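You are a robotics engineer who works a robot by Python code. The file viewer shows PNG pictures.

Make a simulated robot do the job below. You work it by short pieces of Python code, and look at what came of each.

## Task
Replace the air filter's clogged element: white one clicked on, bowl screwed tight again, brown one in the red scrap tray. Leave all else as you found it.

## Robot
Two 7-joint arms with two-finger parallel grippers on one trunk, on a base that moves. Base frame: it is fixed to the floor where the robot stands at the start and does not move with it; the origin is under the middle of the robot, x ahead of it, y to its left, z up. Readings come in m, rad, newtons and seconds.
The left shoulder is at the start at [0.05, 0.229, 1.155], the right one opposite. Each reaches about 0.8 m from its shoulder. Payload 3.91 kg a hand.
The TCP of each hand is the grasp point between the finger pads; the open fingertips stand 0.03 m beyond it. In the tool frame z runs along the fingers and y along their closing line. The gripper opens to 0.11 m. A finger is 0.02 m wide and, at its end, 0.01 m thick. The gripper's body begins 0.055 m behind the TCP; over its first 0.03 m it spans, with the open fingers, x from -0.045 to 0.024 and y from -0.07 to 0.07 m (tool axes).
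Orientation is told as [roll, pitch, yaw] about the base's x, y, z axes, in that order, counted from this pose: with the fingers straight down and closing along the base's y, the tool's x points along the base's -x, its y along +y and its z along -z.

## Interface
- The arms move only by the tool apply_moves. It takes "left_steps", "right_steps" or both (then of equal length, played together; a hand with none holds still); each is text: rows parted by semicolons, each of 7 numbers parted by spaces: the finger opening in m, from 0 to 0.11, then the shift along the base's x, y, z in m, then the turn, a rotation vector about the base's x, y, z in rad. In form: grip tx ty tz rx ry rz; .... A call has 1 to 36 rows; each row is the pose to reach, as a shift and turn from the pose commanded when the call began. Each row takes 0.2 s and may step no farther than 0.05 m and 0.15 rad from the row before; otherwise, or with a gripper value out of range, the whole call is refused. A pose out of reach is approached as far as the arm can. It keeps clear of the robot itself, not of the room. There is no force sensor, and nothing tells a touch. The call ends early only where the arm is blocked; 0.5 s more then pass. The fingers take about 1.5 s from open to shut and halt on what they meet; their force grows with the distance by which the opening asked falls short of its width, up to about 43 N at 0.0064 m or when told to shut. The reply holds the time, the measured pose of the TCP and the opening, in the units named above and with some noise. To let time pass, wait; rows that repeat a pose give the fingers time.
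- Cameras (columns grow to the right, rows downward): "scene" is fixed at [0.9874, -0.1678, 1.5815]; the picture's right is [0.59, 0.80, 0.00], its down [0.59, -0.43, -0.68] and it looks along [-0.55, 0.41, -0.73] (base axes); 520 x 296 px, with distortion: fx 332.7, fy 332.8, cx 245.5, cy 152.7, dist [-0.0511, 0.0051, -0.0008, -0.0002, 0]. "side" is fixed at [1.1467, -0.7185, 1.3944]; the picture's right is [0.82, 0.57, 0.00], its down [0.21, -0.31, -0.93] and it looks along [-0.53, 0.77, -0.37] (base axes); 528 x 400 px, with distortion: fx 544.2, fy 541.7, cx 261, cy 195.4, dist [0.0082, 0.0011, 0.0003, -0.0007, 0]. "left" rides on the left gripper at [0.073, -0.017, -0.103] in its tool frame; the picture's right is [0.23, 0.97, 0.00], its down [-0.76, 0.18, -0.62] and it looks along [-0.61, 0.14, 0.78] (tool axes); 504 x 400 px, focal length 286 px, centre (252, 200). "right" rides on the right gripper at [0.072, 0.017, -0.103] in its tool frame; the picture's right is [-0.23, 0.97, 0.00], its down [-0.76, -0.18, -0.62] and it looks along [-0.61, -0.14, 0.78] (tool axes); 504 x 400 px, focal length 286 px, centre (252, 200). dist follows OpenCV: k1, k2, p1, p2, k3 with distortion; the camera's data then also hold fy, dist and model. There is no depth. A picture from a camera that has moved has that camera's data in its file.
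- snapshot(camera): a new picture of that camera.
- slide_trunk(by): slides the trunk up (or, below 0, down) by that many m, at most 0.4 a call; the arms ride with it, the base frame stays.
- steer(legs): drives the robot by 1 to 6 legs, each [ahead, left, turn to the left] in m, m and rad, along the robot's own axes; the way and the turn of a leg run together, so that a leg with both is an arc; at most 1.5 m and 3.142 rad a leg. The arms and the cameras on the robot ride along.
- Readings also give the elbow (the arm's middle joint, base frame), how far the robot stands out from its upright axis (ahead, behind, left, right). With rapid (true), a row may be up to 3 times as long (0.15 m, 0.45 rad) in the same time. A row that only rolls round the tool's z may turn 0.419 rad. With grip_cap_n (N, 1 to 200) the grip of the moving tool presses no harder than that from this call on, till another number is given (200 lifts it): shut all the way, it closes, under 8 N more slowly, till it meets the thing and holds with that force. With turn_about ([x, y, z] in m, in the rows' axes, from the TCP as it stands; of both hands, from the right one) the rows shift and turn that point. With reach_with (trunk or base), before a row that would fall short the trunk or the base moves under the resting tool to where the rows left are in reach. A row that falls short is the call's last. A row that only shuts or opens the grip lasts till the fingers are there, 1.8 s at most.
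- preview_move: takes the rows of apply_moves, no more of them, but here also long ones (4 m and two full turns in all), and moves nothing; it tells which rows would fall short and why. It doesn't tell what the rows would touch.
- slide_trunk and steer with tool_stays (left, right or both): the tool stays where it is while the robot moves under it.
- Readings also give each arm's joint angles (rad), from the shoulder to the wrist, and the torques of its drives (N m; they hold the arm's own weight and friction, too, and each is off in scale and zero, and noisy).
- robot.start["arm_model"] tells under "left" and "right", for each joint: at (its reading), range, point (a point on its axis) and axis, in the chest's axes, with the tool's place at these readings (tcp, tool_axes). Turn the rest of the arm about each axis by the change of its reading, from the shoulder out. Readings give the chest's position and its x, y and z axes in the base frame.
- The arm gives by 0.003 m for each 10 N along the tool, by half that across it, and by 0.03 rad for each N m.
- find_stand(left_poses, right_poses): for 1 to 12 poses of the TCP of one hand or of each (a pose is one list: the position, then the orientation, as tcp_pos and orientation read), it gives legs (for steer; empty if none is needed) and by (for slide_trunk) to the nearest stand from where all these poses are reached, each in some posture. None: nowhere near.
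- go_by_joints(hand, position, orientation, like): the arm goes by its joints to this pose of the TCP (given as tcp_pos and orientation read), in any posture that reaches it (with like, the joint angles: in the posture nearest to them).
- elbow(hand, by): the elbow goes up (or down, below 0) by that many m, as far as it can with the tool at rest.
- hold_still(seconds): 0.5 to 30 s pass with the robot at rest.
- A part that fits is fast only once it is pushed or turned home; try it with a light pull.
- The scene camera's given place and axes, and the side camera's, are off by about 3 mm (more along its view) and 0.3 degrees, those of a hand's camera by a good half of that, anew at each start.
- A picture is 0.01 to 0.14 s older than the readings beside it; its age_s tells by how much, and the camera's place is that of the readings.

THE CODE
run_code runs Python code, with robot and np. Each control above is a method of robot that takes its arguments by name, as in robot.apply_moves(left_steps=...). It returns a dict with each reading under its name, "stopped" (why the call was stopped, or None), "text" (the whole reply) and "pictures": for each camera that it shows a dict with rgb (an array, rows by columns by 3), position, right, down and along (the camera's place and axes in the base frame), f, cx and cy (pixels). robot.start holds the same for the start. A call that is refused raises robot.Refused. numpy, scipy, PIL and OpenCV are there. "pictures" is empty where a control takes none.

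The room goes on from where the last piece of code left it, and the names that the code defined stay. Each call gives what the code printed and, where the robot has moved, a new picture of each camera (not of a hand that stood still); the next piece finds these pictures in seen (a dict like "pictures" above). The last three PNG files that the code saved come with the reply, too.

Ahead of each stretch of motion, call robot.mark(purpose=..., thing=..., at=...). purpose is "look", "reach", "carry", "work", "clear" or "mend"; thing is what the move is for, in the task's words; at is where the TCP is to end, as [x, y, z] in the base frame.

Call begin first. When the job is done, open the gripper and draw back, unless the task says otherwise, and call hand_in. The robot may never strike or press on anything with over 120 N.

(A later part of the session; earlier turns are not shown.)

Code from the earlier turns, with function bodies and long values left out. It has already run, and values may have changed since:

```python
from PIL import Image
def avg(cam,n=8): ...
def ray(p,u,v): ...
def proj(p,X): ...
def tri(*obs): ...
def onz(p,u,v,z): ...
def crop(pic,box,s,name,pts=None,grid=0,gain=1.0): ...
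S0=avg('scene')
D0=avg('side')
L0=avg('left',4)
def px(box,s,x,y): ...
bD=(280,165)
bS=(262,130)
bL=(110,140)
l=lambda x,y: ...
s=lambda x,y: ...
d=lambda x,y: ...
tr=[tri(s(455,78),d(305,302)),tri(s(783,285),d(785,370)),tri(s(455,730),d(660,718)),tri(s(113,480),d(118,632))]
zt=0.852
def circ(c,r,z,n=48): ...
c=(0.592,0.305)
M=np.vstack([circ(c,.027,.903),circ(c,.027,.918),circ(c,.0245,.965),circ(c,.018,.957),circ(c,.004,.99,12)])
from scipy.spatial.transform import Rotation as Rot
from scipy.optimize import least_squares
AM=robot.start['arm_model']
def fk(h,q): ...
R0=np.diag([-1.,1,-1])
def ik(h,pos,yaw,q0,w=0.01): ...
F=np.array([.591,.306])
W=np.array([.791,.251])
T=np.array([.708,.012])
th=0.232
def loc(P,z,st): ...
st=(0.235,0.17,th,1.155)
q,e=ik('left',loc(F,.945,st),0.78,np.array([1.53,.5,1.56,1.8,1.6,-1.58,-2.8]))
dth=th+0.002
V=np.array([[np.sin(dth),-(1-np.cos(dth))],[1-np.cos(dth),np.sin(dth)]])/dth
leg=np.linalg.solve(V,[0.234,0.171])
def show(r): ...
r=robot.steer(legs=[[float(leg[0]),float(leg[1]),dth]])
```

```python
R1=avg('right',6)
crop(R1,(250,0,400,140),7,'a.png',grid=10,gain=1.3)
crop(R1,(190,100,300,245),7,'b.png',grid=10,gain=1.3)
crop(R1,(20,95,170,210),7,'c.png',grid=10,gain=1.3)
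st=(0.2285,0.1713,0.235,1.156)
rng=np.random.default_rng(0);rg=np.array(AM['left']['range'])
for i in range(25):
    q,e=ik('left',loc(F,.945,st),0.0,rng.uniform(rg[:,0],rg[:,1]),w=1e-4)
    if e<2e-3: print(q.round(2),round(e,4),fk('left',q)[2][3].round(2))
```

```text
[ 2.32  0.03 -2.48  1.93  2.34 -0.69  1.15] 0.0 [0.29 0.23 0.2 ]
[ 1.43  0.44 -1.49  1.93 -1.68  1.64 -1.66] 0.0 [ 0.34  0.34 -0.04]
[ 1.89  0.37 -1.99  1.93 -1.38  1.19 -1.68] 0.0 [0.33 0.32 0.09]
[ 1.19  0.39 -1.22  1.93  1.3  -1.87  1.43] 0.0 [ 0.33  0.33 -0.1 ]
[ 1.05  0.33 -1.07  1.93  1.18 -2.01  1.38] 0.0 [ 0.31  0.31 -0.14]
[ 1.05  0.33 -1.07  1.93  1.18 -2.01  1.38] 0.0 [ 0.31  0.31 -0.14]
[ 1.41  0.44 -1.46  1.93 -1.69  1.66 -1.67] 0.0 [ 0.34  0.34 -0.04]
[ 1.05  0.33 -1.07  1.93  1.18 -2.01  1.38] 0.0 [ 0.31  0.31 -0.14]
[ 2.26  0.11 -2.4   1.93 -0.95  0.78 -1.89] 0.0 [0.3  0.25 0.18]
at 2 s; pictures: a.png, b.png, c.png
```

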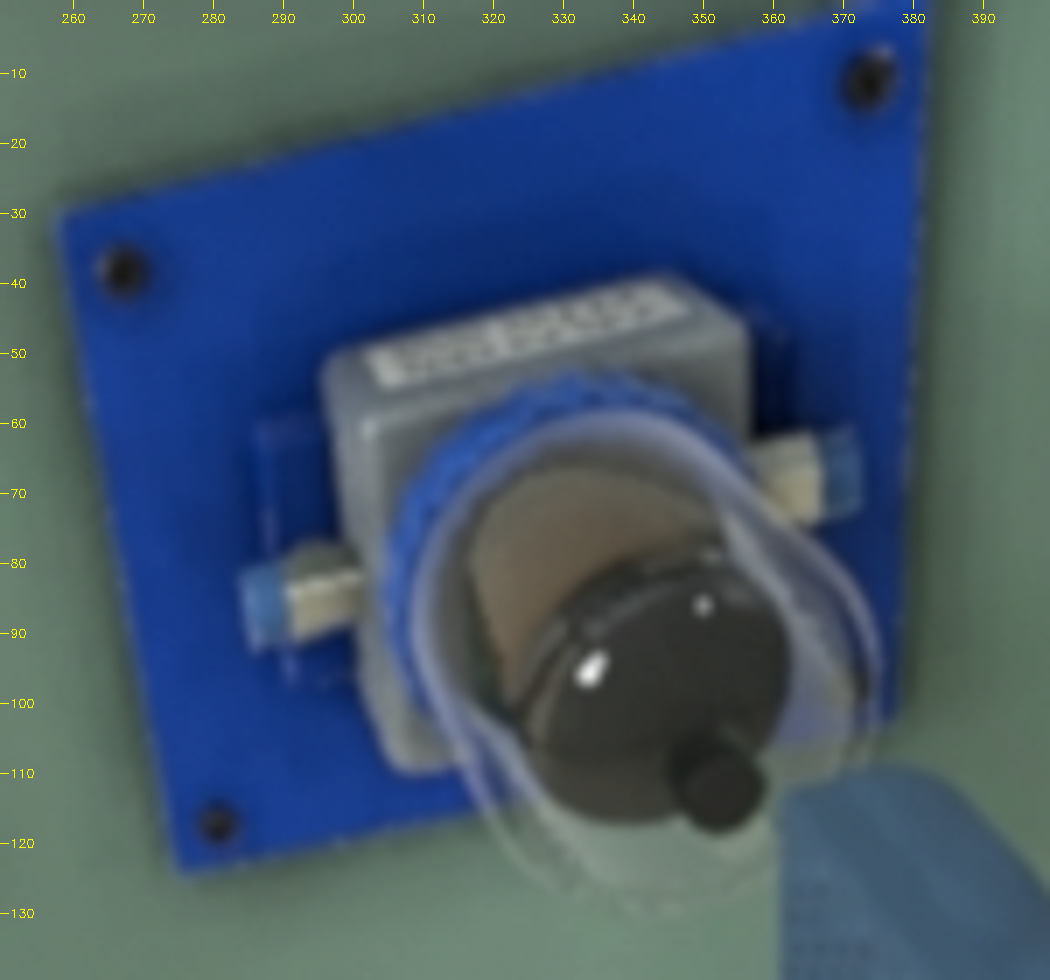

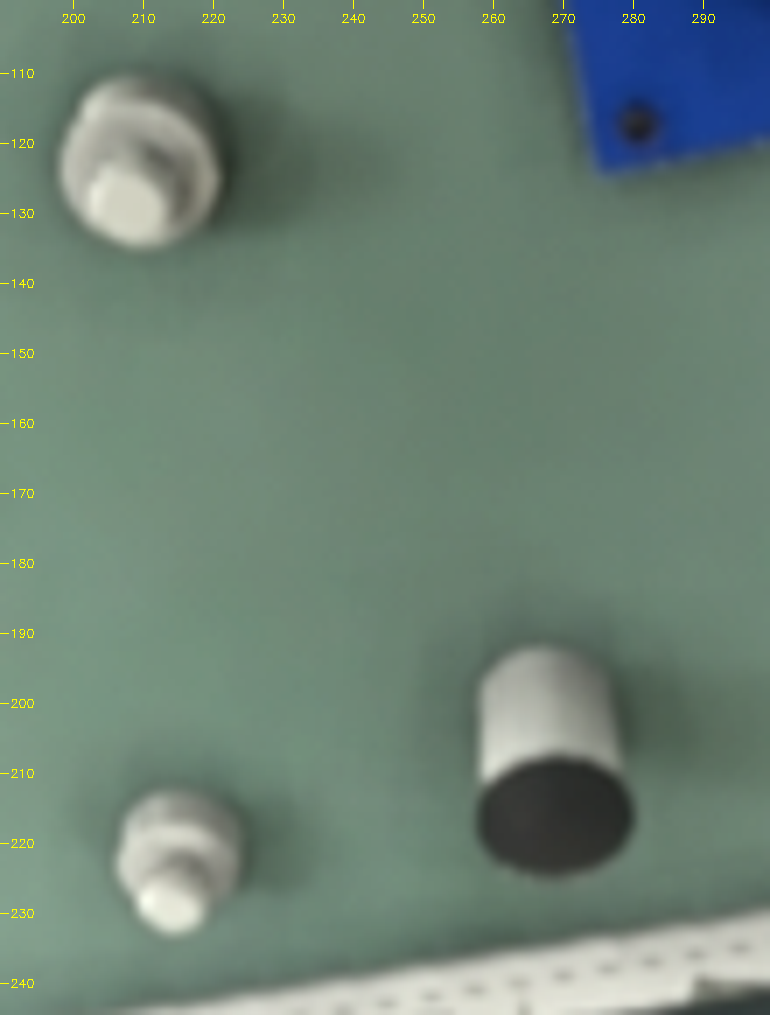

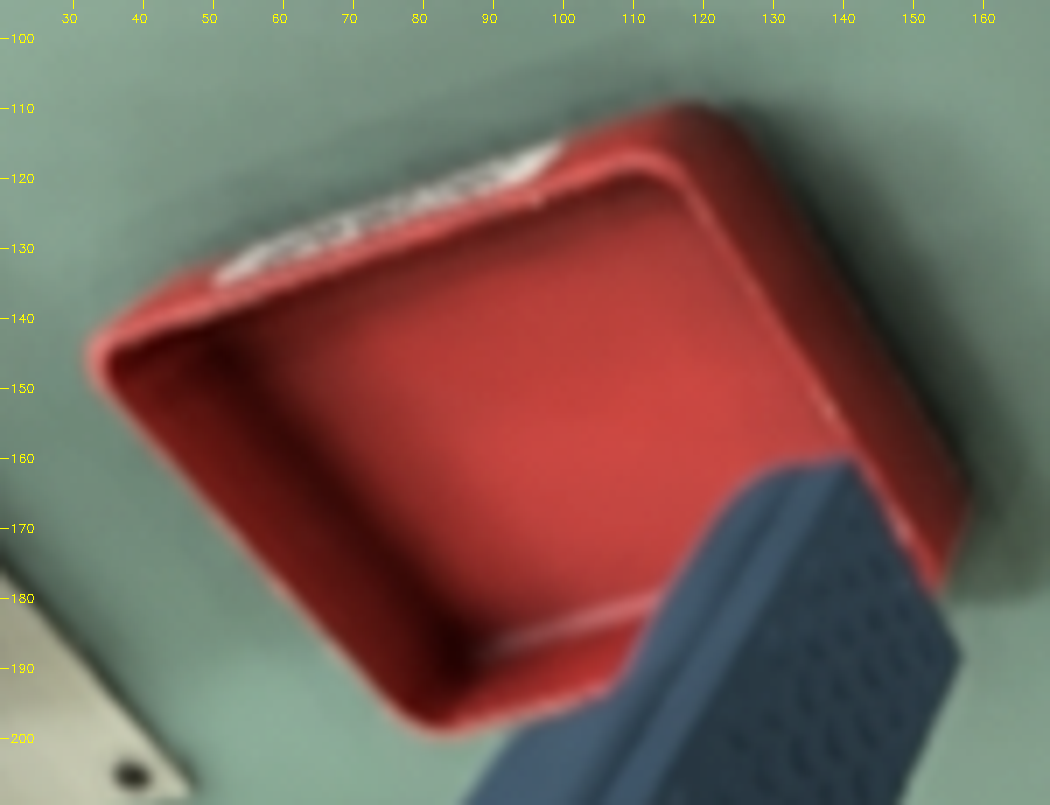

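```python
def P_(b,s_,x,y): return px(b,s_,x,y)
bR=(250,0);bR2=(190,100)
OBS=[ # (name, camkey, pic, (u,v))
('s1','side',D0,P_(bD,12,103,789)),('s1','scene',S0,P_(bS,12,116,551)),('s1','left',L0,P_(bL,8,185,257)),('s1','right',R1,P_(bR,7,124,271)),
('s2','side',D0,P_(bD,12,576,865)),('s2','scene',S0,P_(bS,12,447,759)),('s2','right',R1,P_(bR,7,218,825)),
('s3','side',D0,P_(bD,12,719,635)),('s3','scene',S0,P_(bS,12,713,465)),('s3','left',L0,P_(bL,8,782,597)),
('s4','left',L0,P_(bL,8,738,258)),('s4','right',R1,P_(bR,7,868,82)),
('nip','side',D0,P_(bD,12,445,107)),('nip','scene',S0,P_(bS,12,486,125)),('nip','right',R1,P_(bR,7,717,784)),
('bcap','side',D0,P_(bD,12,441,252)),('bcap','scene',S0,P_(bS,12,467,224)),('bcap','right',R1,P_(bR,7,657,693)),
('wcap','side',D0,P_((365,225),12,275,208)),('wcap','scene',S0,P_((320,210),20,373,330)),('wcap','right',R1,P_(bR2,7,555,814)),
('k1','side',D0,P_((245,235),10,660,108)),('k1','scene',S0,P_((230,120),6,270,533)),('k1','right',R1,P_(bR2,7,128,208)),
('k2','side',D0,P_((365,225),12,302,558)),('k2','scene',S0,P_((230,120),6,562,860)),('k2','right',R1,P_(bR2,7,172,908)),
]
CK=['scene','side','left','right']
def corr(p,e,hand):
    q=dict(p);B=np.array([p['right'],p['down'],p['along']]).T
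    U,_,Vt=np.linalg.svd(B);B=U@Vt
    q['position']=np.array(p['position'])+B@e[:3];B2=B@Rot.from_rotvec(e[3:]).as_matrix()
    q['right'],q['down'],q['along']=B2.T
    if hand: q['cx']=p['cx']-.5;q['cy']=p['cy']-.5
    return q
def BA(OBS,verbose=True):
    names=sorted({o[0] for o in OBS})
    X0=np.array([tri(*[(o[2],*o[3]) for o in OBS if o[0]==n])[0] for n in names])
    sg=np.array([[.002,.002,.004,.004,.004,.004]]*2+[[.0012,.0012,.002,.0025,.0025,.0025]]*2)
    def f(x):
        E=x[:24].reshape(4,6);X=x[24:].reshape(-1,3);res=[]
        for n,c,p,uv in OBS:
            i=CK.index(c);res+=list((proj(corr(p,E[i],i>1),X[names.index(n)])[0]-uv)/(0.25 if i<2 else 0.4))
        g=lambda n:X[names.index(n)]
        ctr=(g('s1')+g('s2')+g('s3')+g('s4'))/4
        res+=list((g('nip')-g('bcap'))[:2]/.0003)+list((g('nip')-ctr)[:2]/.0005)+[(g(n)[2]-ctr[2])/.0002 for n in('s1','s2','s3','s4')]
        return np.r_[res,(E/sg).ravel()]
    r=least_squares(f,np.r_[np.zeros(24),X0.ravel()],x_scale=.001)
    E=r.x[:24].reshape(4,6);X=r.x[24:].reshape(-1,3);sd=np.sqrt(np.diag(np.linalg.inv(r.jac.T@r.jac)))[24:].reshape(-1,3)
    if verbose:
        print('cost',r.cost,'maxres',np.abs(r.fun).max());print((E*1000).round(1))
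        for n,x,s_ in zip(names,X,sd):print(n,x.round(4),(s_*1000).round(1))
    return dict(zip(CK,E)),dict(zip(names,X))
E,X=BA(OBS)
qa=np.array(r['left_joint angles'])
qb,e=ik('left',loc(F,1.06,st),1.95,np.array([1.6,.44,-1.49,1.93,1.46,-1.64,-2.85]));print(qb.round(2),e)
for t in np.linspace(0,1,11):
    p,R,pts=fk('left',qa+(qb-qa)*t);print(round(t,1),(p+[0,0,1.156]).round(3),R[:,2].round(2),pts[3].round(2))
```

```text
cost 6.475236721713874 maxres 0.9773350889986304
[[ 1.   0.6  1.5 -0.4  1.1  0.3]
 [-1.   0.  -0.5 -0.1 -1.1  0.9]
 [-0.1  0.5 -2.  -1.3 -0.8 -0.1]
 [ 0.1 -0.4  1.4 -0.9  0.9 -0.8]]
bcap [0.5918 0.306  0.9551] [1.3 1.1 1.8]
k1 [0.6578 0.169  0.8787] [1.4 1.1 1.8]
k2 [0.8333 0.1636 0.8774] [1.7 1.3 1.7]
nip [0.5919 0.3058 0.9849] [1.3 1.1 1.8]
s1 [0.5597 0.2405 0.8591] [1.4 1.1 1.9]
s2 [0.6496 0.2615 0.8591] [1.5 1.1 1.9]
s3 [0.6236 0.3707 0.8591] [1.5 1.3 2. ]
s4 [0.5342 0.3498 0.8591] [1.3 1.2 1.9]
wcap [0.7918 0.2512 0.8909] [1.6 1.2 1.8]
[ 1.67  0.42 -1.38  1.88  1.73 -1.76 -2.85] 3.0846843377281575e-05
0.0 [0.344 0.387 1.142] [ 0. -0. -1.] [0.07 0.5  0.15]
0.1 [0.338 0.406 1.119] [ 0.02 -0.13 -0.99] [0.05 0.52 0.1 ]
0.2 [0.341 0.405 1.09 ] [ 0.03 -0.25 -0.97] [0.05 0.54 0.05]
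0.3 [0.352 0.385 1.063] [ 0.02 -0.36 -0.93] [0.07 0.54 0.  ]
0.4 [0.368 0.348 1.043] [-0.01 -0.44 -0.9 ] [ 0.1   0.53 -0.04]
0.5 [0.385 0.299 1.033] [-0.06 -0.49 -0.87] [ 0.14  0.52 -0.06]
0.6 [0.398 0.243 1.033] [-0.11 -0.48 -0.87] [ 0.19  0.5  -0.07]
0.7 [0.404 0.184 1.039] [-0.15 -0.42 -0.89] [ 0.24  0.46 -0.07]
0.8 [0.402 0.13  1.048] [-0.15 -0.32 -0.94] [ 0.29  0.43 -0.05]
0.9 [0.394 0.083 1.055] [-0.11 -0.17 -0.98] [ 0.32  0.38 -0.01]
1.0 [0.384 0.047 1.06 ] [ 0. -0. -1.] [0.34 0.34 0.03]
at 2 s; pictures: none, as the robot has not moved
```

```python
F=np.array([0.5919,0.3059]);W=np.array([0.7918,0.2512])
def read(n=8):
    rs=[robot.snapshot(camera='scene') for i in range(n)]
    return rs
t_=robot.snapshot(camera='scene');print(t_.keys())
CMD={h:dict(p=np.array(r[h+'_tcp_pos']),yaw=r[h+'_orientation'][2],g=0.11) for h in('left','right')}
def rows_for(h,wps):
    # wps: list of (pos,yaw,grip,nrows)
    c=CMD[h];p,y,g=c['p'].copy(),c['yaw'],c['g'];out=[]
    for P,Y,G,n in wps:
        P=np.array(P,float)
        for i in range(1,n+1):
            t=i/n;out.append((g+(G-g)*t,*(p+(P-p)*t-c['p']),0,0,y+(Y-y)*t-c['yaw']))
        p,y,g=P,Y,G
    return out,dict(p=p,yaw=y,g=g)
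fmt=lambda rows:'; '.join(' '.join('%.5f'%v for v in r_) for r_ in rows)
def mv(h,wps,preview=False,**kw):
    rows,end=rows_for(h,wps)
    if preview:
        print(robot.preview_move(**{h+'_steps':fmt(rows)})['text']);return
    r=robot.apply_moves(**{h+'_steps':fmt(rows)},**kw);CMD[h]=end
    rep(r,h);return r
def rep(r,h):
    c=CMD[h];o=r[h+'_orientation']
    print(h,'t',r['clock'],'stop',r['stopped'],'pos',r[h+'_tcp_pos'],'err mm',((np.array(r[h+'_tcp_pos'])-c['p'])*1000).round(1),'ori',o,'dyaw',round((o[2]-c['yaw']+np.pi)%(2*np.pi)-np.pi,3),'w',r[h+'_width'],'\n  q',r[h+'_joint angles'],'tq',r[h+'_joint torques'],'chest',r['chest position'])
    if r['stopped']: print(r['text'])
WAIT=[0.64,0.044,1.09]
robot.mark(purpose='clear',thing='air filter bowl',at=WAIT)
r=mv('right',[(WAIT,0.235,0.07,5)])
Y0=0.235+1.95
robot.mark(purpose='reach',thing='air filter bowl',at=[*F,1.06])
r=robot.go_by_joints(hand='left',position=[*map(float,F),1.06],orientation=[0,0,Y0],like=[float(v) for v in qb])
CMD['left']=dict(p=np.array([*F,1.06]),yaw=Y0,g=0.11);rep(r,'left')
```

```text
dict_keys(['stopped', 'text', 'taken', 'pictures'])
right t 3.8 stop None pos [0.6402, 0.0446, 1.0907] err mm [0.2 0.6 0.7] ori [0.004, -0.001, 0.236] dyaw 0.001 w 0.0702 
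  q [1.754, 0.981, -1.353, 2.079, -1.292, 1.838, -1.995] tq [9.7, -0.39, 5.95, -0.67, -0.03, 0.05, 0.0] chest [0.2294, 0.1726, 1.1553]
left t 8.0 stop None pos [0.5921, 0.3065, 1.0596] err mm [ 0.2  0.6 -0.4] ori [0.002, -0.003, 2.187] dyaw 0.002 w 0.11 
  q [1.63, 0.403, -1.337, 1.871, 1.705, -1.801, -2.841] tq [13.03, 0.89, 6.05, -0.63, -0.05, 0.09, 0.04] chest [0.229, 0.172, 1.1572]
at 8 s; pictures: scene, right, left, side
```

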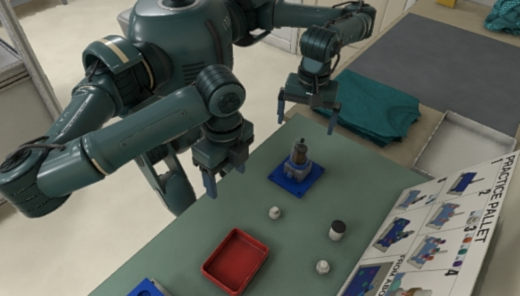

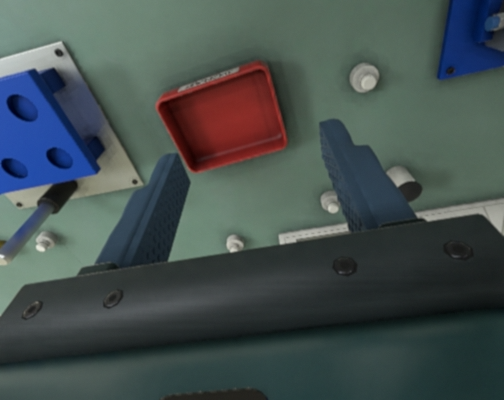

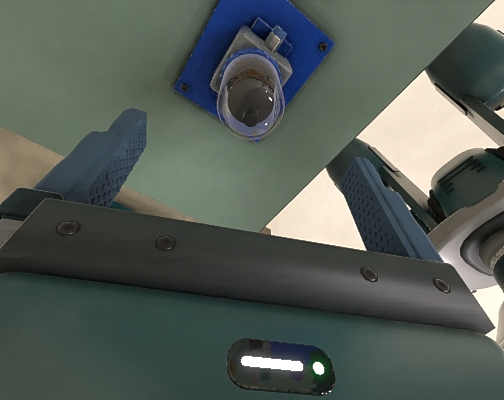

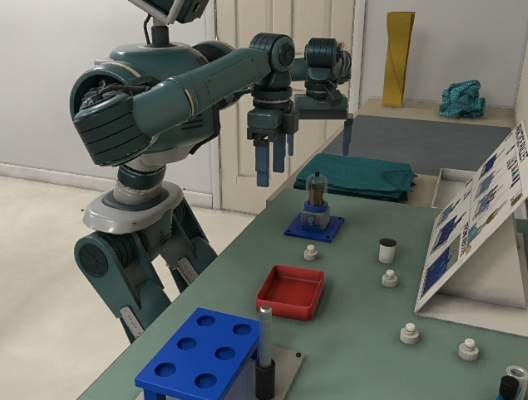

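```python
def avg(cam,n=8):
    ps=[robot.snapshot(camera=cam)['pictures'][cam] for i in range(n)]
    q=dict(ps[-1]); q['rgb']=np.clip(np.mean([p['rgb'].astype(np.float32) for p in ps],0)+.5,0,255).astype(np.uint8)
    for k in('position','right','down','along'): q[k]=np.mean([p[k] for p in ps],0)
    q['sd']=np.std([p['position'] for p in ps],0)
    return q
L1=avg('left',8);R2=avg('right',8);print(L1['sd'],L1['position'])
Lc=corr(L1,E['left'],True)
M=np.vstack([circ(F,.027,.901),circ(F,.027,.916),circ(F,.0245,.965),circ(F,.0185,.955),circ(F,.0045,.99,12)]+[X[k][None] for k in('s1','s2','s3','s4')])
crop(L1,(170,0,340,150),6,'a.png',grid=10,gain=1.3)
crop(L1,(170,0,340,150),6,'b.png',pts=proj(Lc,M),gain=1.3)
crop(R2,(330,20,504,220),5,'c.png',grid=10,gain=1.3)
```

```text
[1.11022302e-16 0.00000000e+00 0.00000000e+00] [0.6472 0.2558 1.1631]
at 8 s; pictures: a.png, b.png, c.png
```

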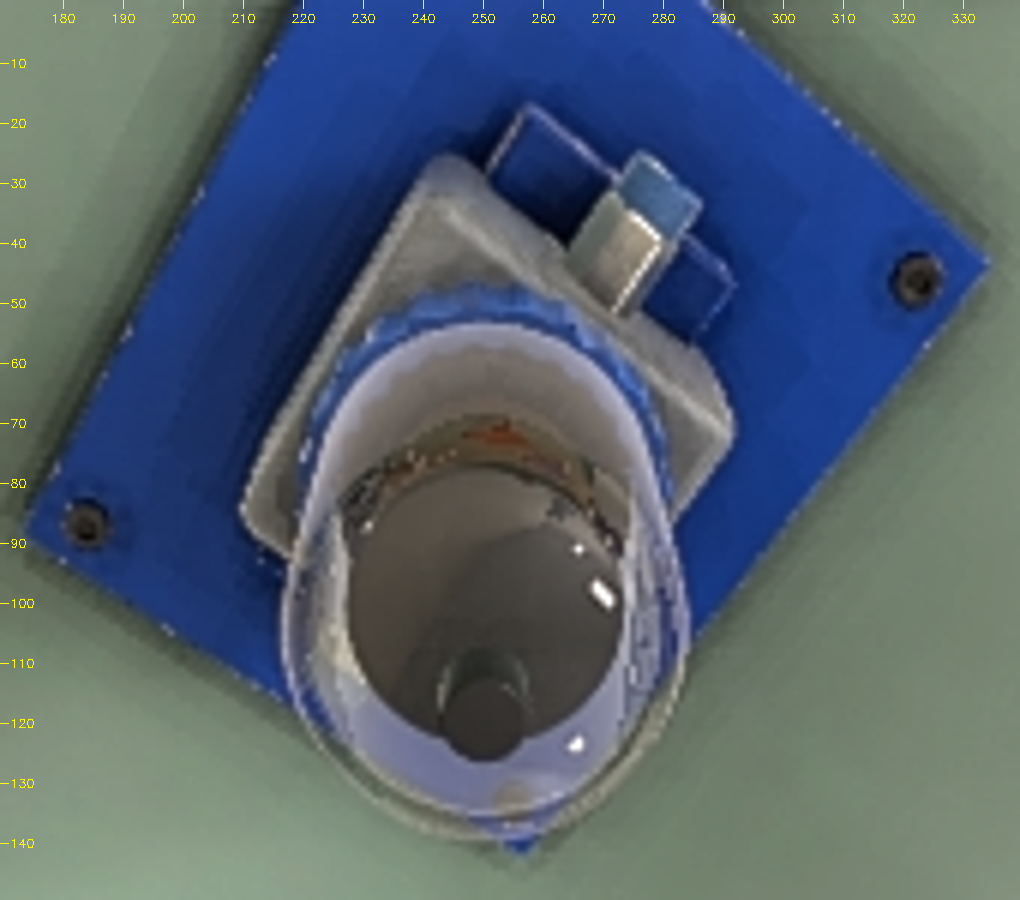

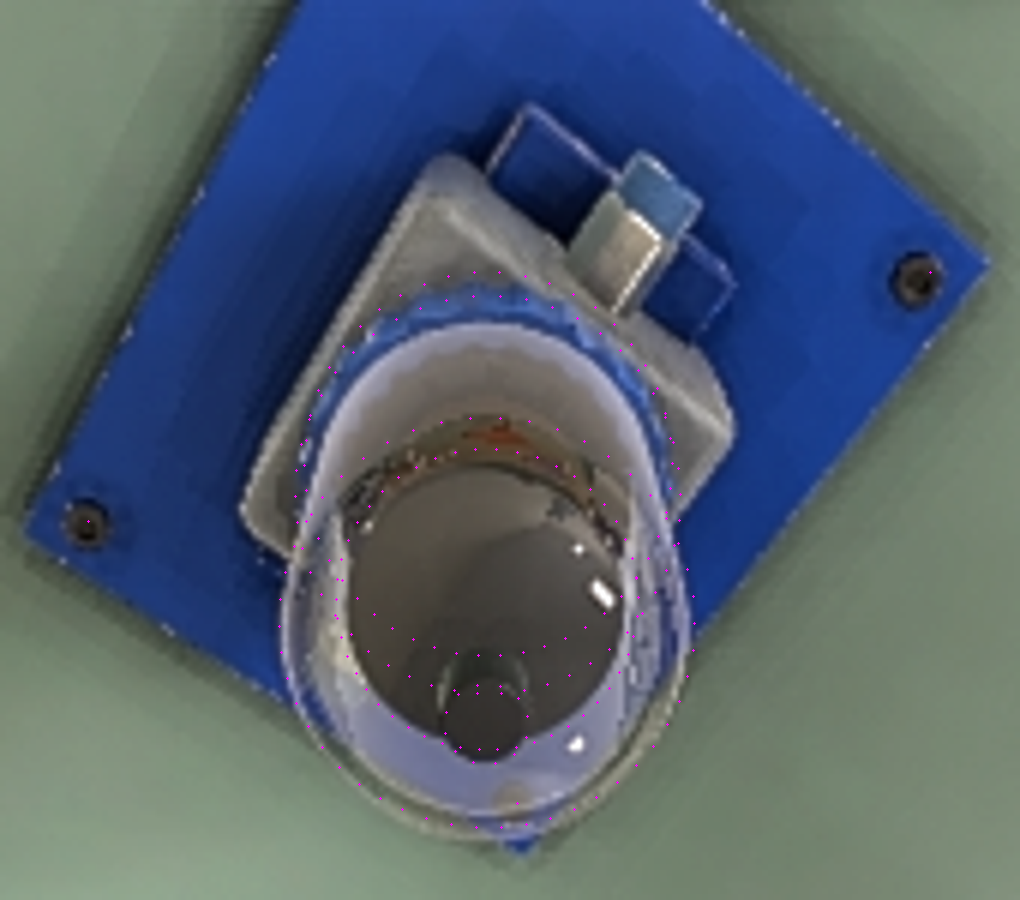

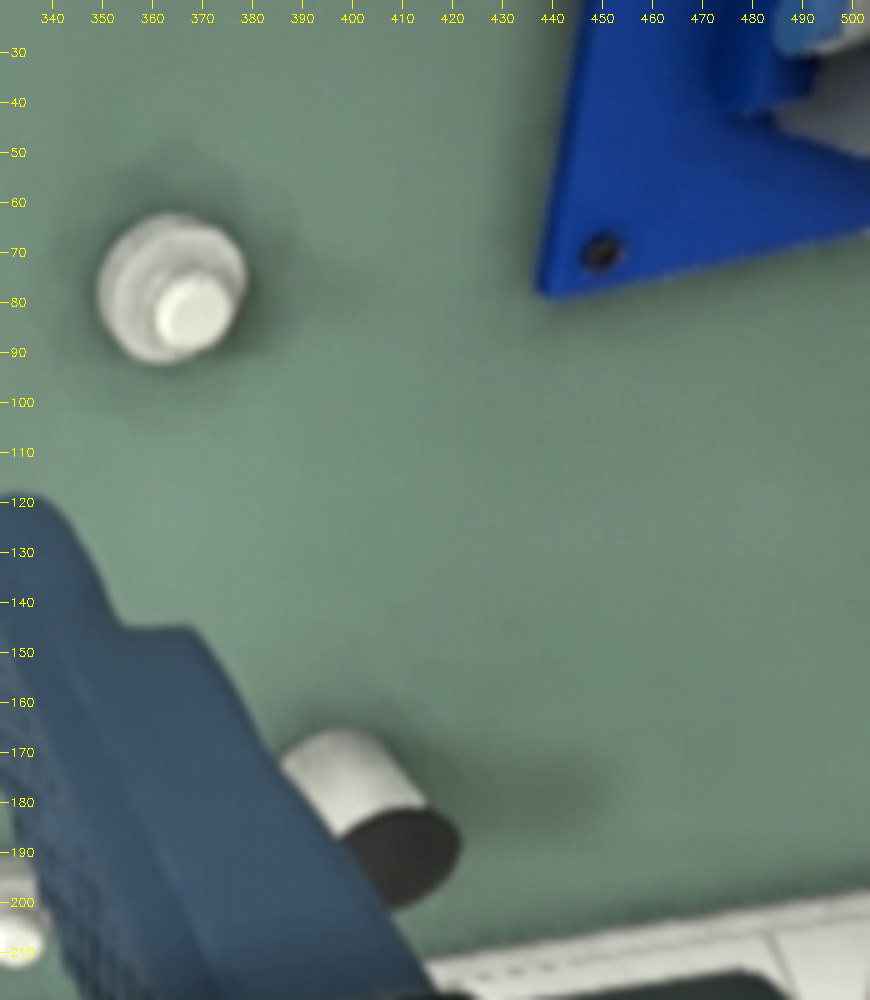

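```python
b1=(170,0)
OBS+=[('s2','left',L1,px(b1,6,87,523)),('s1','left',L1,px(b1,6,917,281)),('bcap','left',L1,px(b1,6,487,606)),('niptop','left',L1,px(b1,6,484,720)),
('niptop','right',R1,px(bR,7,724,792)),('niptop','side',D0,px(bD,12,446,86)),
('s2','right',R2,px((330,20),5,272,251)),('k1','right',R2,px((330,20),5,192,313))]
E,X=BA(OBS)
Dc=corr(D0,E['side'],False);Sc=corr(S0,E['scene'],False)
F=X['bcap'][:2].copy()
M=np.vstack([circ(F,.0265,.901),circ(F,.0265,.915),circ(F,.024,.965),circ(F,.0185,.955),circ(F,.0042,.990,12)])
crop(D0,(280,165,350,245),12,'a.png',pts=proj(Dc,M),gain=1.4)
mv('left',[([*F,.95],Y0,.07,4),([*F,.953],Y0+5.7,.07,16)],preview=True)
```

```text
cost 23976.173537864885 maxres 97.90518189978019
[[-1.000e-01  2.700e+00 -8.100e+00 -4.070e+01 -1.590e+01 -1.620e+01]
 [-3.800e+00 -6.400e+00 -7.200e+01 -5.230e+01 -1.470e+01 -1.500e+01]
 [ 2.900e+00  1.000e+00 -7.800e+00  9.330e+01  1.280e+01  1.102e+02]
 [-5.250e+01 -1.430e+01 -6.200e+00  3.990e+01  1.089e+02  2.160e+01]]
bcap [0.5813 0.3023 0.8895] [0.5 0.5 1.4]
k1 [0.6463 0.1707 0.8106] [0.6 0.7 1.4]
k2 [0.8435 0.1602 0.8154] [0.8 0.9 1.5]
nip [0.5803 0.3059 0.926 ] [0.5 0.5 1.4]
niptop [0.5826 0.2994 0.9313] [0.5 0.6 1.4]
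s1 [0.5415 0.2207 0.7741] [0.5 0.6 1.5]
s2 [0.6378 0.291  0.769 ] [0.6 0.6 1.5]
s3 [0.6138 0.3751 0.7735] [0.7 0.7 1.5]
s4 [0.5036 0.3677 0.7736] [0.6 0.6 1.5]
wcap [0.7983 0.2529 0.829 ] [0.8 0.9 1.5]
every row is in reach
at 8 s; pictures: scene, side, a.png
```

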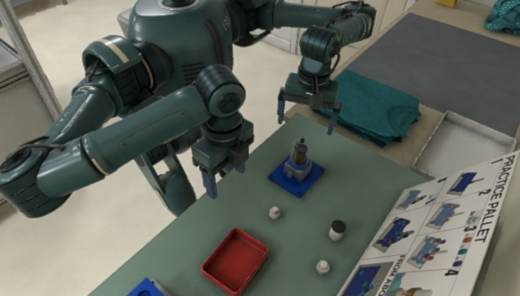

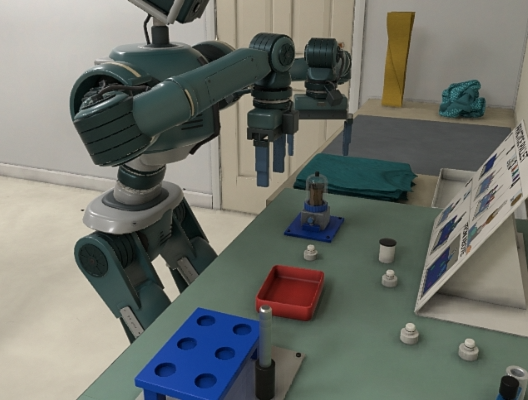

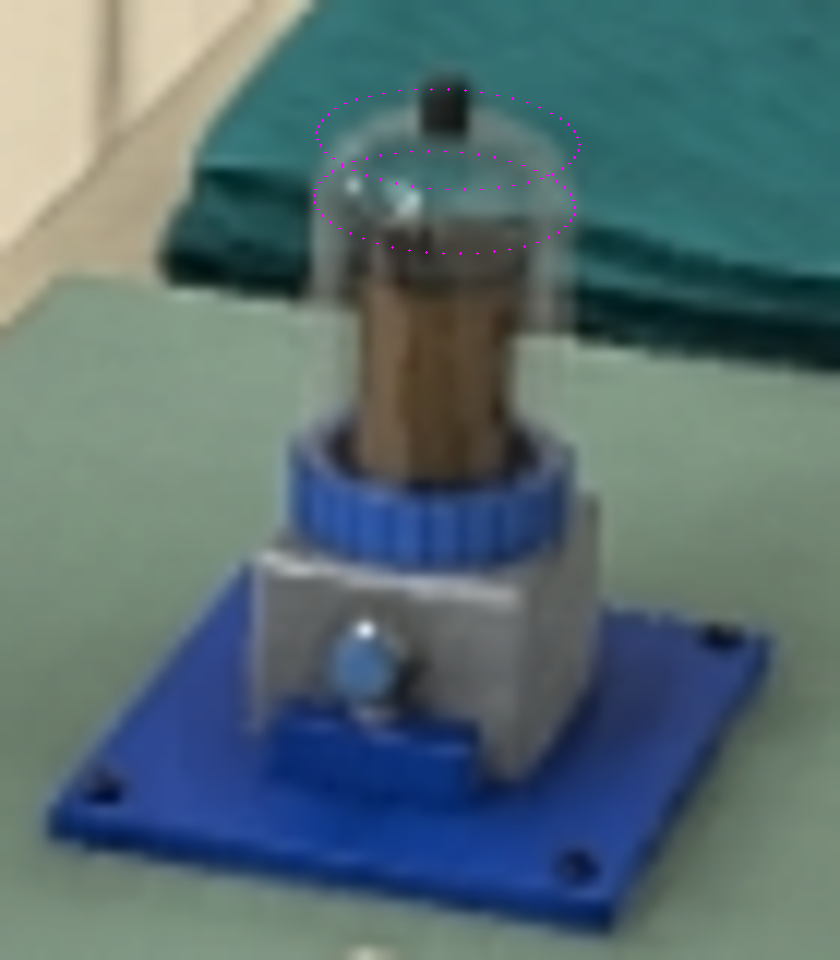

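```python
i=[k for k,o in enumerate(OBS) if o[0]=='s2' and o[2] is L1][0]
print(proj(L1,np.array([[0.5597,0.2405,0.8591],[0.6496,0.2615,0.8591],[0.6236,0.3707,0.8591]])),OBS[i][3])
OBS[i]=('s3',)+OBS[i][1:]
E,X=BA(OBS)
Dc=corr(D0,E['side'],False);Sc=corr(S0,E['scene'],False)
F=X['bcap'][:2].copy()
M=np.vstack([circ(F,.0265,.901),circ(F,.0265,.915),circ(F,.024,.965),circ(F,.0185,.955),circ(F,.0042,.990,12)])
crop(D0,(280,165,350,245),12,'a.png',pts=proj(Dc,M),gain=1.4)
```

```text
[[325.08020424  45.29443357]
 [244.86148317 -26.26418785]
 [183.91730493  87.03700296]] (184.0, 86.66666666666667)
cost 4370.2256559523685 maxres 57.576532915866494
[[ -1.7   4.4 -31.1 -18.5  -6.   24.2]
 [ -2.8  -1.7 -51.5 -22.5  -3.6  11.5]
 [ -3.1 -11.    3.   13.3  11.6   8.3]
 [-21.9  -0.7 -17.4  -1.3  15.3  31.1]]
bcap [0.5957 0.3031 0.9289] [0.5 0.5 1.4]
k1 [0.6612 0.1606 0.8535] [0.6 0.6 1.4]
k2 [0.851  0.1418 0.8574] [0.8 0.9 1.4]
nip [0.5961 0.3026 0.9612] [0.5 0.5 1.3]
niptop [0.5958 0.3037 0.9656] [0.5 0.5 1.3]
s1 [0.5588 0.2338 0.8242] [0.5 0.6 1.4]
s2 [0.6616 0.2346 0.8241] [0.6 0.6 1.4]
s3 [0.6283 0.3706 0.824 ] [0.6 0.5 1.4]
s4 [0.5303 0.3564 0.8246] [0.6 0.6 1.4]
wcap [0.8089 0.2354 0.8691] [0.8 0.8 1.4]
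at 8 s; pictures: a.png
```

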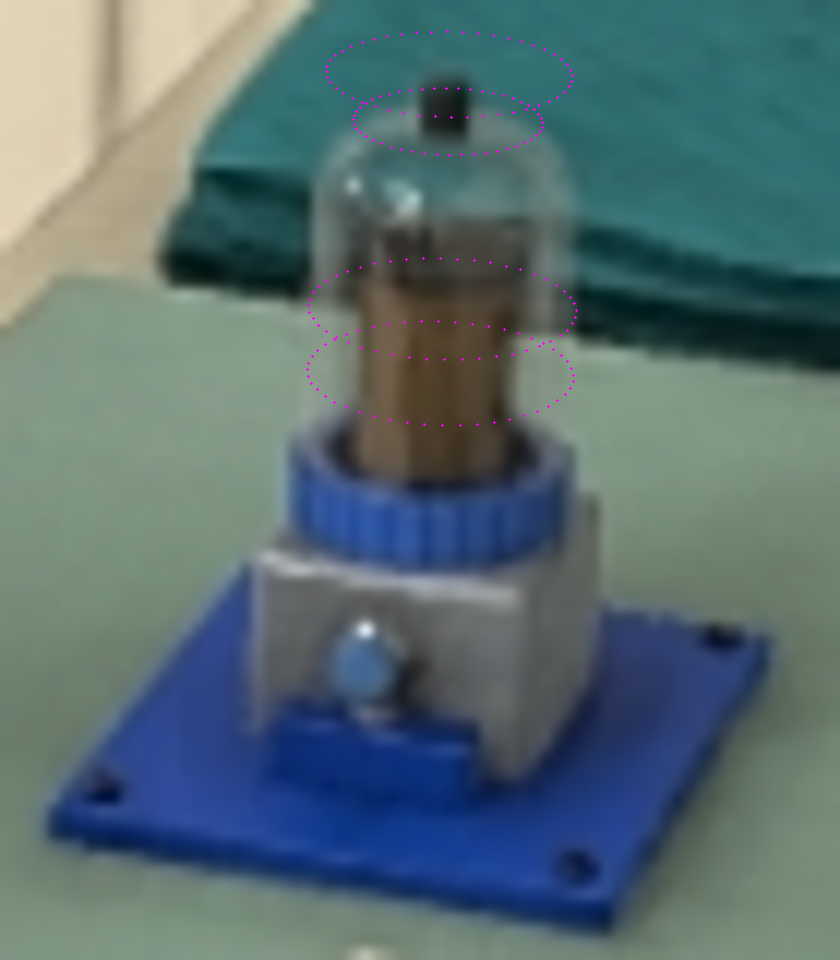

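```python
i=[k for k,o in enumerate(OBS) if o[0]=='s2' and o[2] is R2][0]
OBS[i]=('s2','right',R2,px((330,20),5,602,251))
E,X=BA(OBS)
for n,c,p,uv in OBS: print(n,c,(proj(corr(p,E[c],c in('left','right')),X[n])[0]-uv).round(1),end=' | ')
Dc=corr(D0,E['side'],False);Sc=corr(S0,E['scene'],False)
F=X['bcap'][:2].copy()
M=np.vstack([circ(F,.0265,.901),circ(F,.0265,.915),circ(F,.024,.965),circ(F,.0185,.955),circ(F,.0042,.990,12)])
crop(D0,(280,165,350,245),12,'a.png',pts=proj(Dc,M),gain=1.4)
```

```text
cost 14.075059198799751 maxres 1.9126109337315667
[[ 0.9  0.9  2.3 -0.9  1.4 -0.1]
 [-1.1  0.5 -0.1 -0.5 -0.8  0.5]
 [-0.2  1.1 -3.8  0.2  1.1  0.3]
 [ 0.5 -0.8  2.5 -0.4  0.5 -1.4]]
bcap [0.592  0.3058 0.9542] [0.5 0.5 1.3]
k1 [0.658  0.1689 0.8776] [0.6 0.6 1.3]
k2 [0.8333 0.1639 0.8764] [0.8 0.9 1.4]
nip [0.592  0.3059 0.9841] [0.5 0.5 1.3]
niptop [0.5918 0.3059 0.9877] [0.5 0.5 1.3]
s1 [0.5598 0.2409 0.8582] [0.5 0.6 1.3]
s2 [0.6497 0.262  0.8583] [0.6 0.6 1.3]
s3 [0.6238 0.3709 0.8582] [0.5 0.5 1.3]
s4 [0.5343 0.3499 0.8582] [0.6 0.5 1.3]
wcap [0.7918 0.2514 0.8899] [0.7 0.8 1.4]
s1 side [ 0.2 -0.1] | s1 scene [ 0.1 -0.1] | s1 left [-0.  -0.1] | s1 right [ 0.4 -0.1] | s2 side [ 0.1 -0. ] | s2 scene [ 0.  -0.1] | s2 right [ 0.4 -0. ] | s3 side [0.1 0. ] | s3 scene [-0.1 -0.1] | s3 left [-0.1  0.2] | s4 left [ 0. -0.] | s4 right [-0.  0.] | nip side [ 0.  -0.2] | nip scene [-0.   0.2] | nip right [-0.  -0.2] | bcap side [-0.1  0. ] | bcap scene [0.1 0. ] | bcap right [-0.6  0.1] | wcap side [0.  0.1] | wcap scene [-0.2 -0. ] | wcap right [0.2 0.2] | k1 side [-0.1  0.2] | k1 scene [ 0.  -0.1] | k1 right [-0.2  0.2] | k2 side [-0.1 -0.1] | k2 scene [0.1 0.1] | k2 right [-0.  -0.1] | s3 left [-0.   0.1] | s1 left [ 0.4 -0.3] | bcap left [-0.4  0.4] | niptop left [ 0.1 -0.1] |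 niptop right [0.2 0.1] | niptop side [-0.1  0. ] | s2 right [-0.5 -0.2] | k1 right [0.3 0.1] |
at 8 s; pictures: a.png
```

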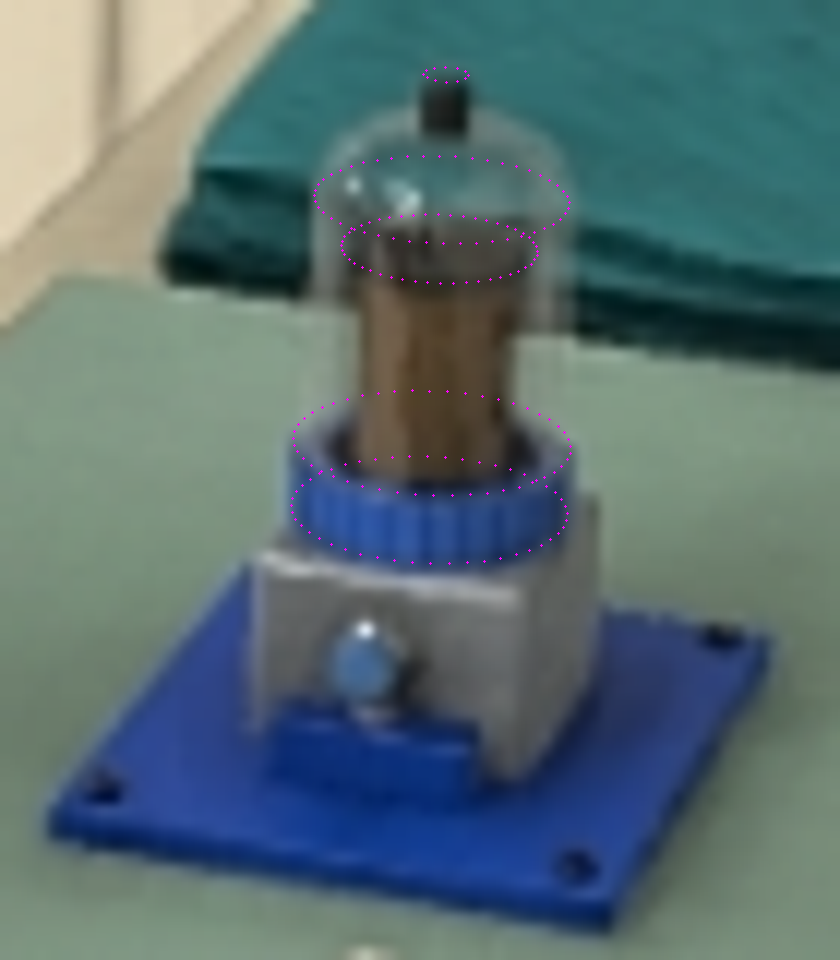

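```python
ZG=0.951
robot.mark(purpose='reach',thing='air filter bowl',at=[*F,ZG])
r=mv('left',[([*F,1.0],Y0,.08,2),([*F,.965],Y0,.066,2),([*F,ZG],Y0,.062,1),([*F,ZG],Y0,0.0,1)])
L2=avg('left',4);D2=avg('side',6)
crop(D2,(270,130,360,245),8,'a.png',grid=10,gain=1.4)
```

```text
left t 10.4 stop None pos [0.5928, 0.3049, 0.9503] err mm [ 0.8 -0.9 -0.7] ori [-0.003, 0.002, 2.19] dyaw 0.005 w 0.048 
  q [1.461, 0.433, -1.494, 1.923, 1.484, -1.634, -2.847] tq [12.0, -0.94, 6.14, 0.64, 0.43, 0.2, 0.06] chest [0.2292, 0.1743, 1.1531]
at 10 s; pictures: scene, left, side, a.png
```

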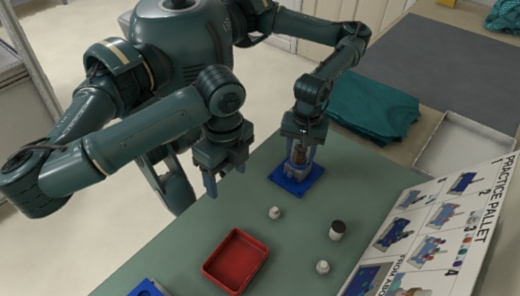

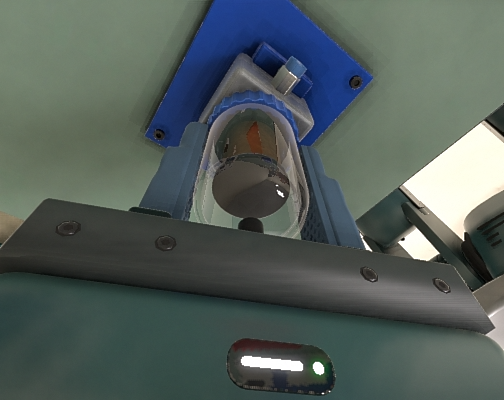

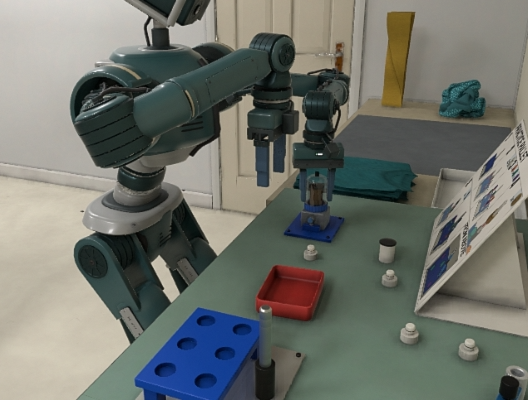

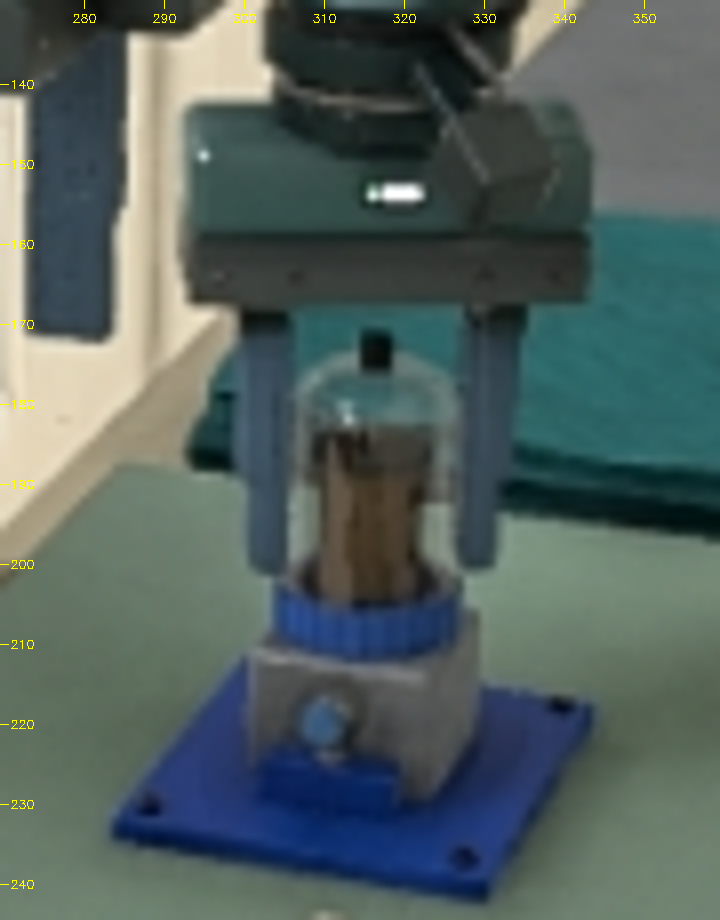

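```python
robot.mark(purpose='work',thing='air filter bowl',at=[*F,ZG+0.001])
r=mv('left',[([*F,ZG],Y0+.1,0,1),([*F,ZG],Y0+.3,0,1),([*F,ZG+.0008],Y0+1.5,0,4)])
L3=avg('left',4);D3=avg('side',6)
crop(D3,(270,130,360,245),8,'a.png',grid=10,gain=1.4)
a=np.hstack([L2['rgb'][60:250,170:330],L3['rgb'][60:250,170:330]]);Image.fromarray(a).resize((1280,760),Image.BICUBIC).save('b.png')
```

```text
left t 12.5 stop None pos [0.593, 0.3053, 0.9508] err mm [ 1.  -0.5 -1. ] ori [-0.002, 0.004, -2.597] dyaw 0.001 w 0.048 
  q [1.414, 0.428, -1.445, 1.92, 1.454, -1.679, -1.354] tq [15.1, 0.84, 8.15, 0.74, 0.04, -0.07, 0.0] chest [0.2291, 0.1715, 1.154]
at 13 s; pictures: scene, left, side, a.png, b.png
```

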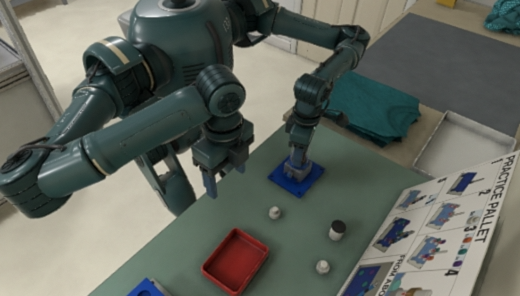

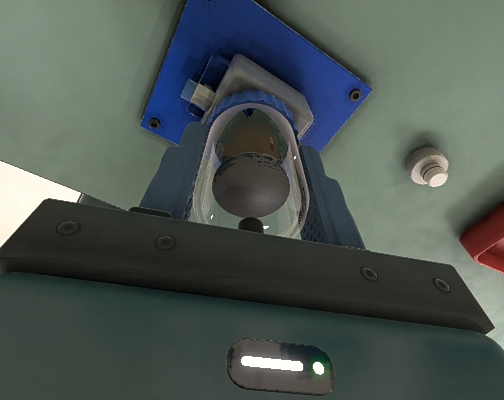

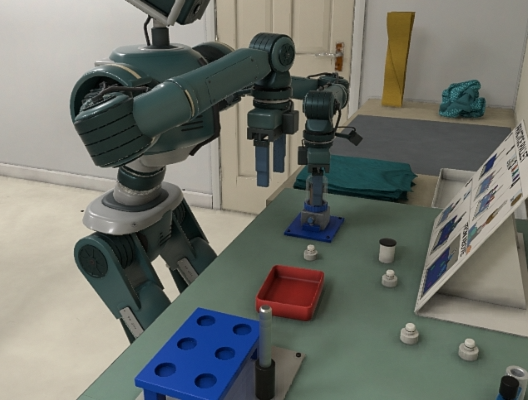

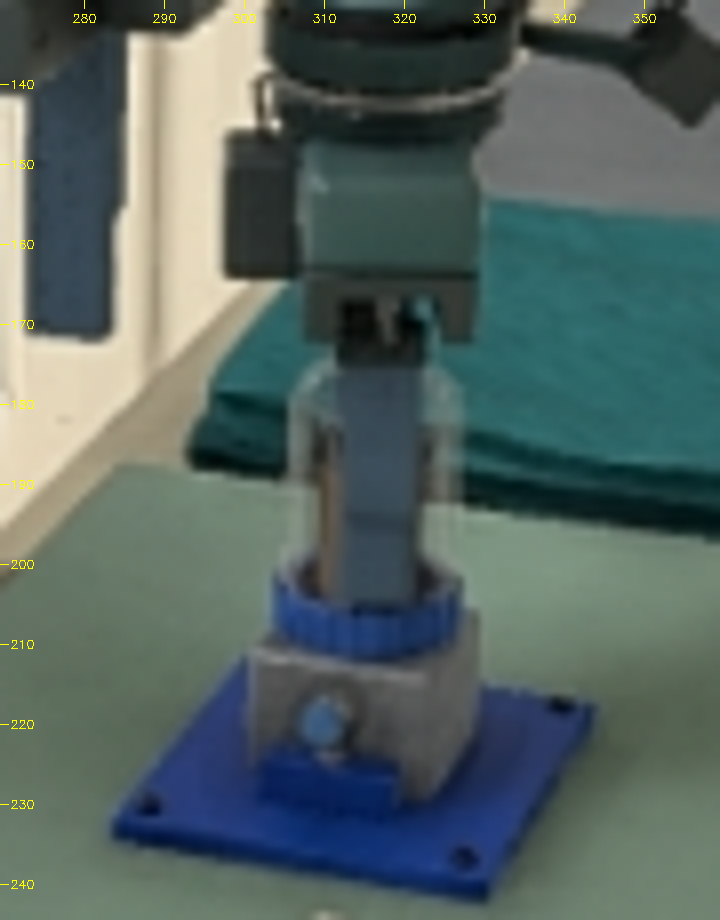

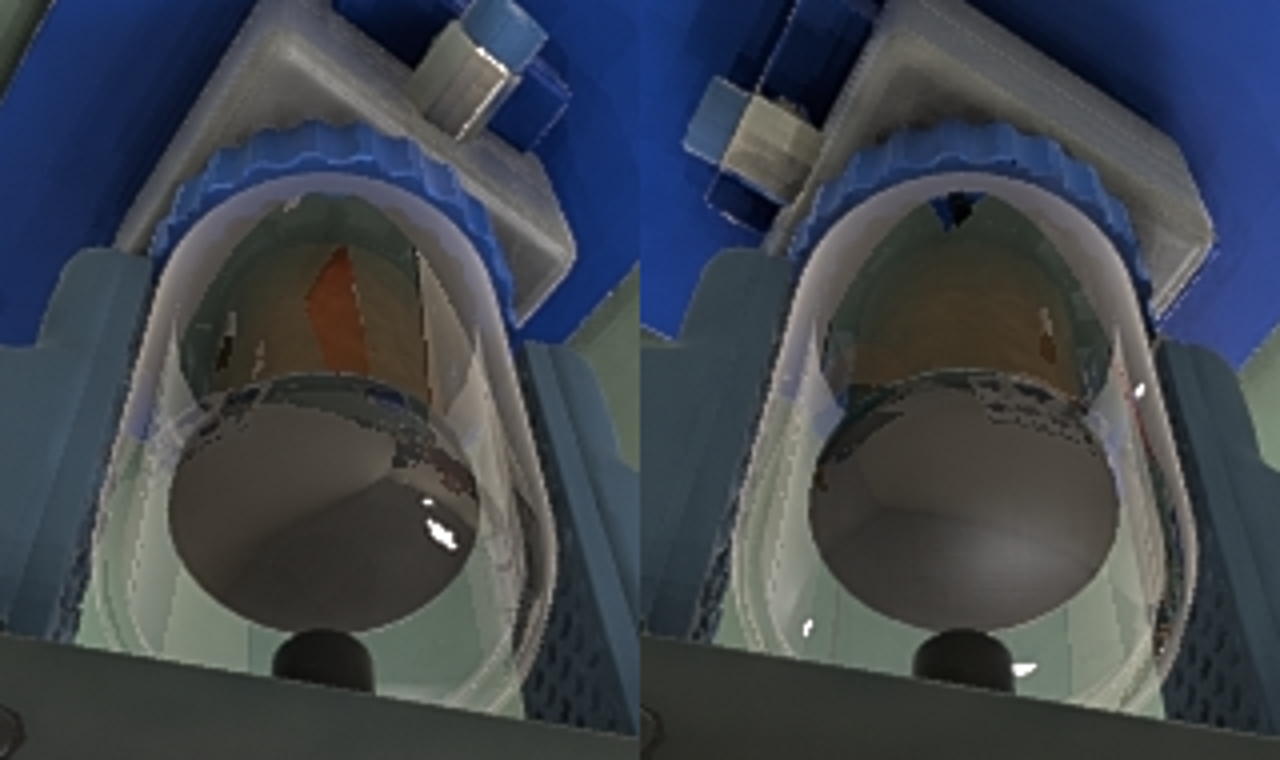

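```python
F2=np.array([0.5928,0.3052])
robot.mark(purpose='work',thing='air filter bowl',at=[*F2,ZG+0.005])
r=mv('left',[([*F2,ZG+.0012],Y0+1.8,0,1),([*F2,ZG+.005],Y0+5.7,0,10)])
L4=avg('left',4);D4=avg('side',6)
crop(D4,(270,130,360,245),8,'a.png',grid=10,gain=1.4)
a=np.hstack([L2['rgb'][60:250,170:330],L4['rgb'][60:250,170:330]]);Image.fromarray(a).resize((1280,760),Image.BICUBIC).save('b.png')
```

```text
left t 15.2 stop None pos [0.5932, 0.3061, 0.9521] err mm [ 0.4  0.9 -3.9] ori [-0.002, 0.004, 1.603] dyaw 0.001 w 0.048 
  q [1.314, 0.414, -1.339, 1.923, 1.389, -1.765, 2.833] tq [16.75, -0.58, 10.59, 0.53, -0.48, 0.16, 0.06] chest [0.2283, 0.1738, 1.1548]
at 15 s; pictures: scene, left, side, a.png, b.png
```

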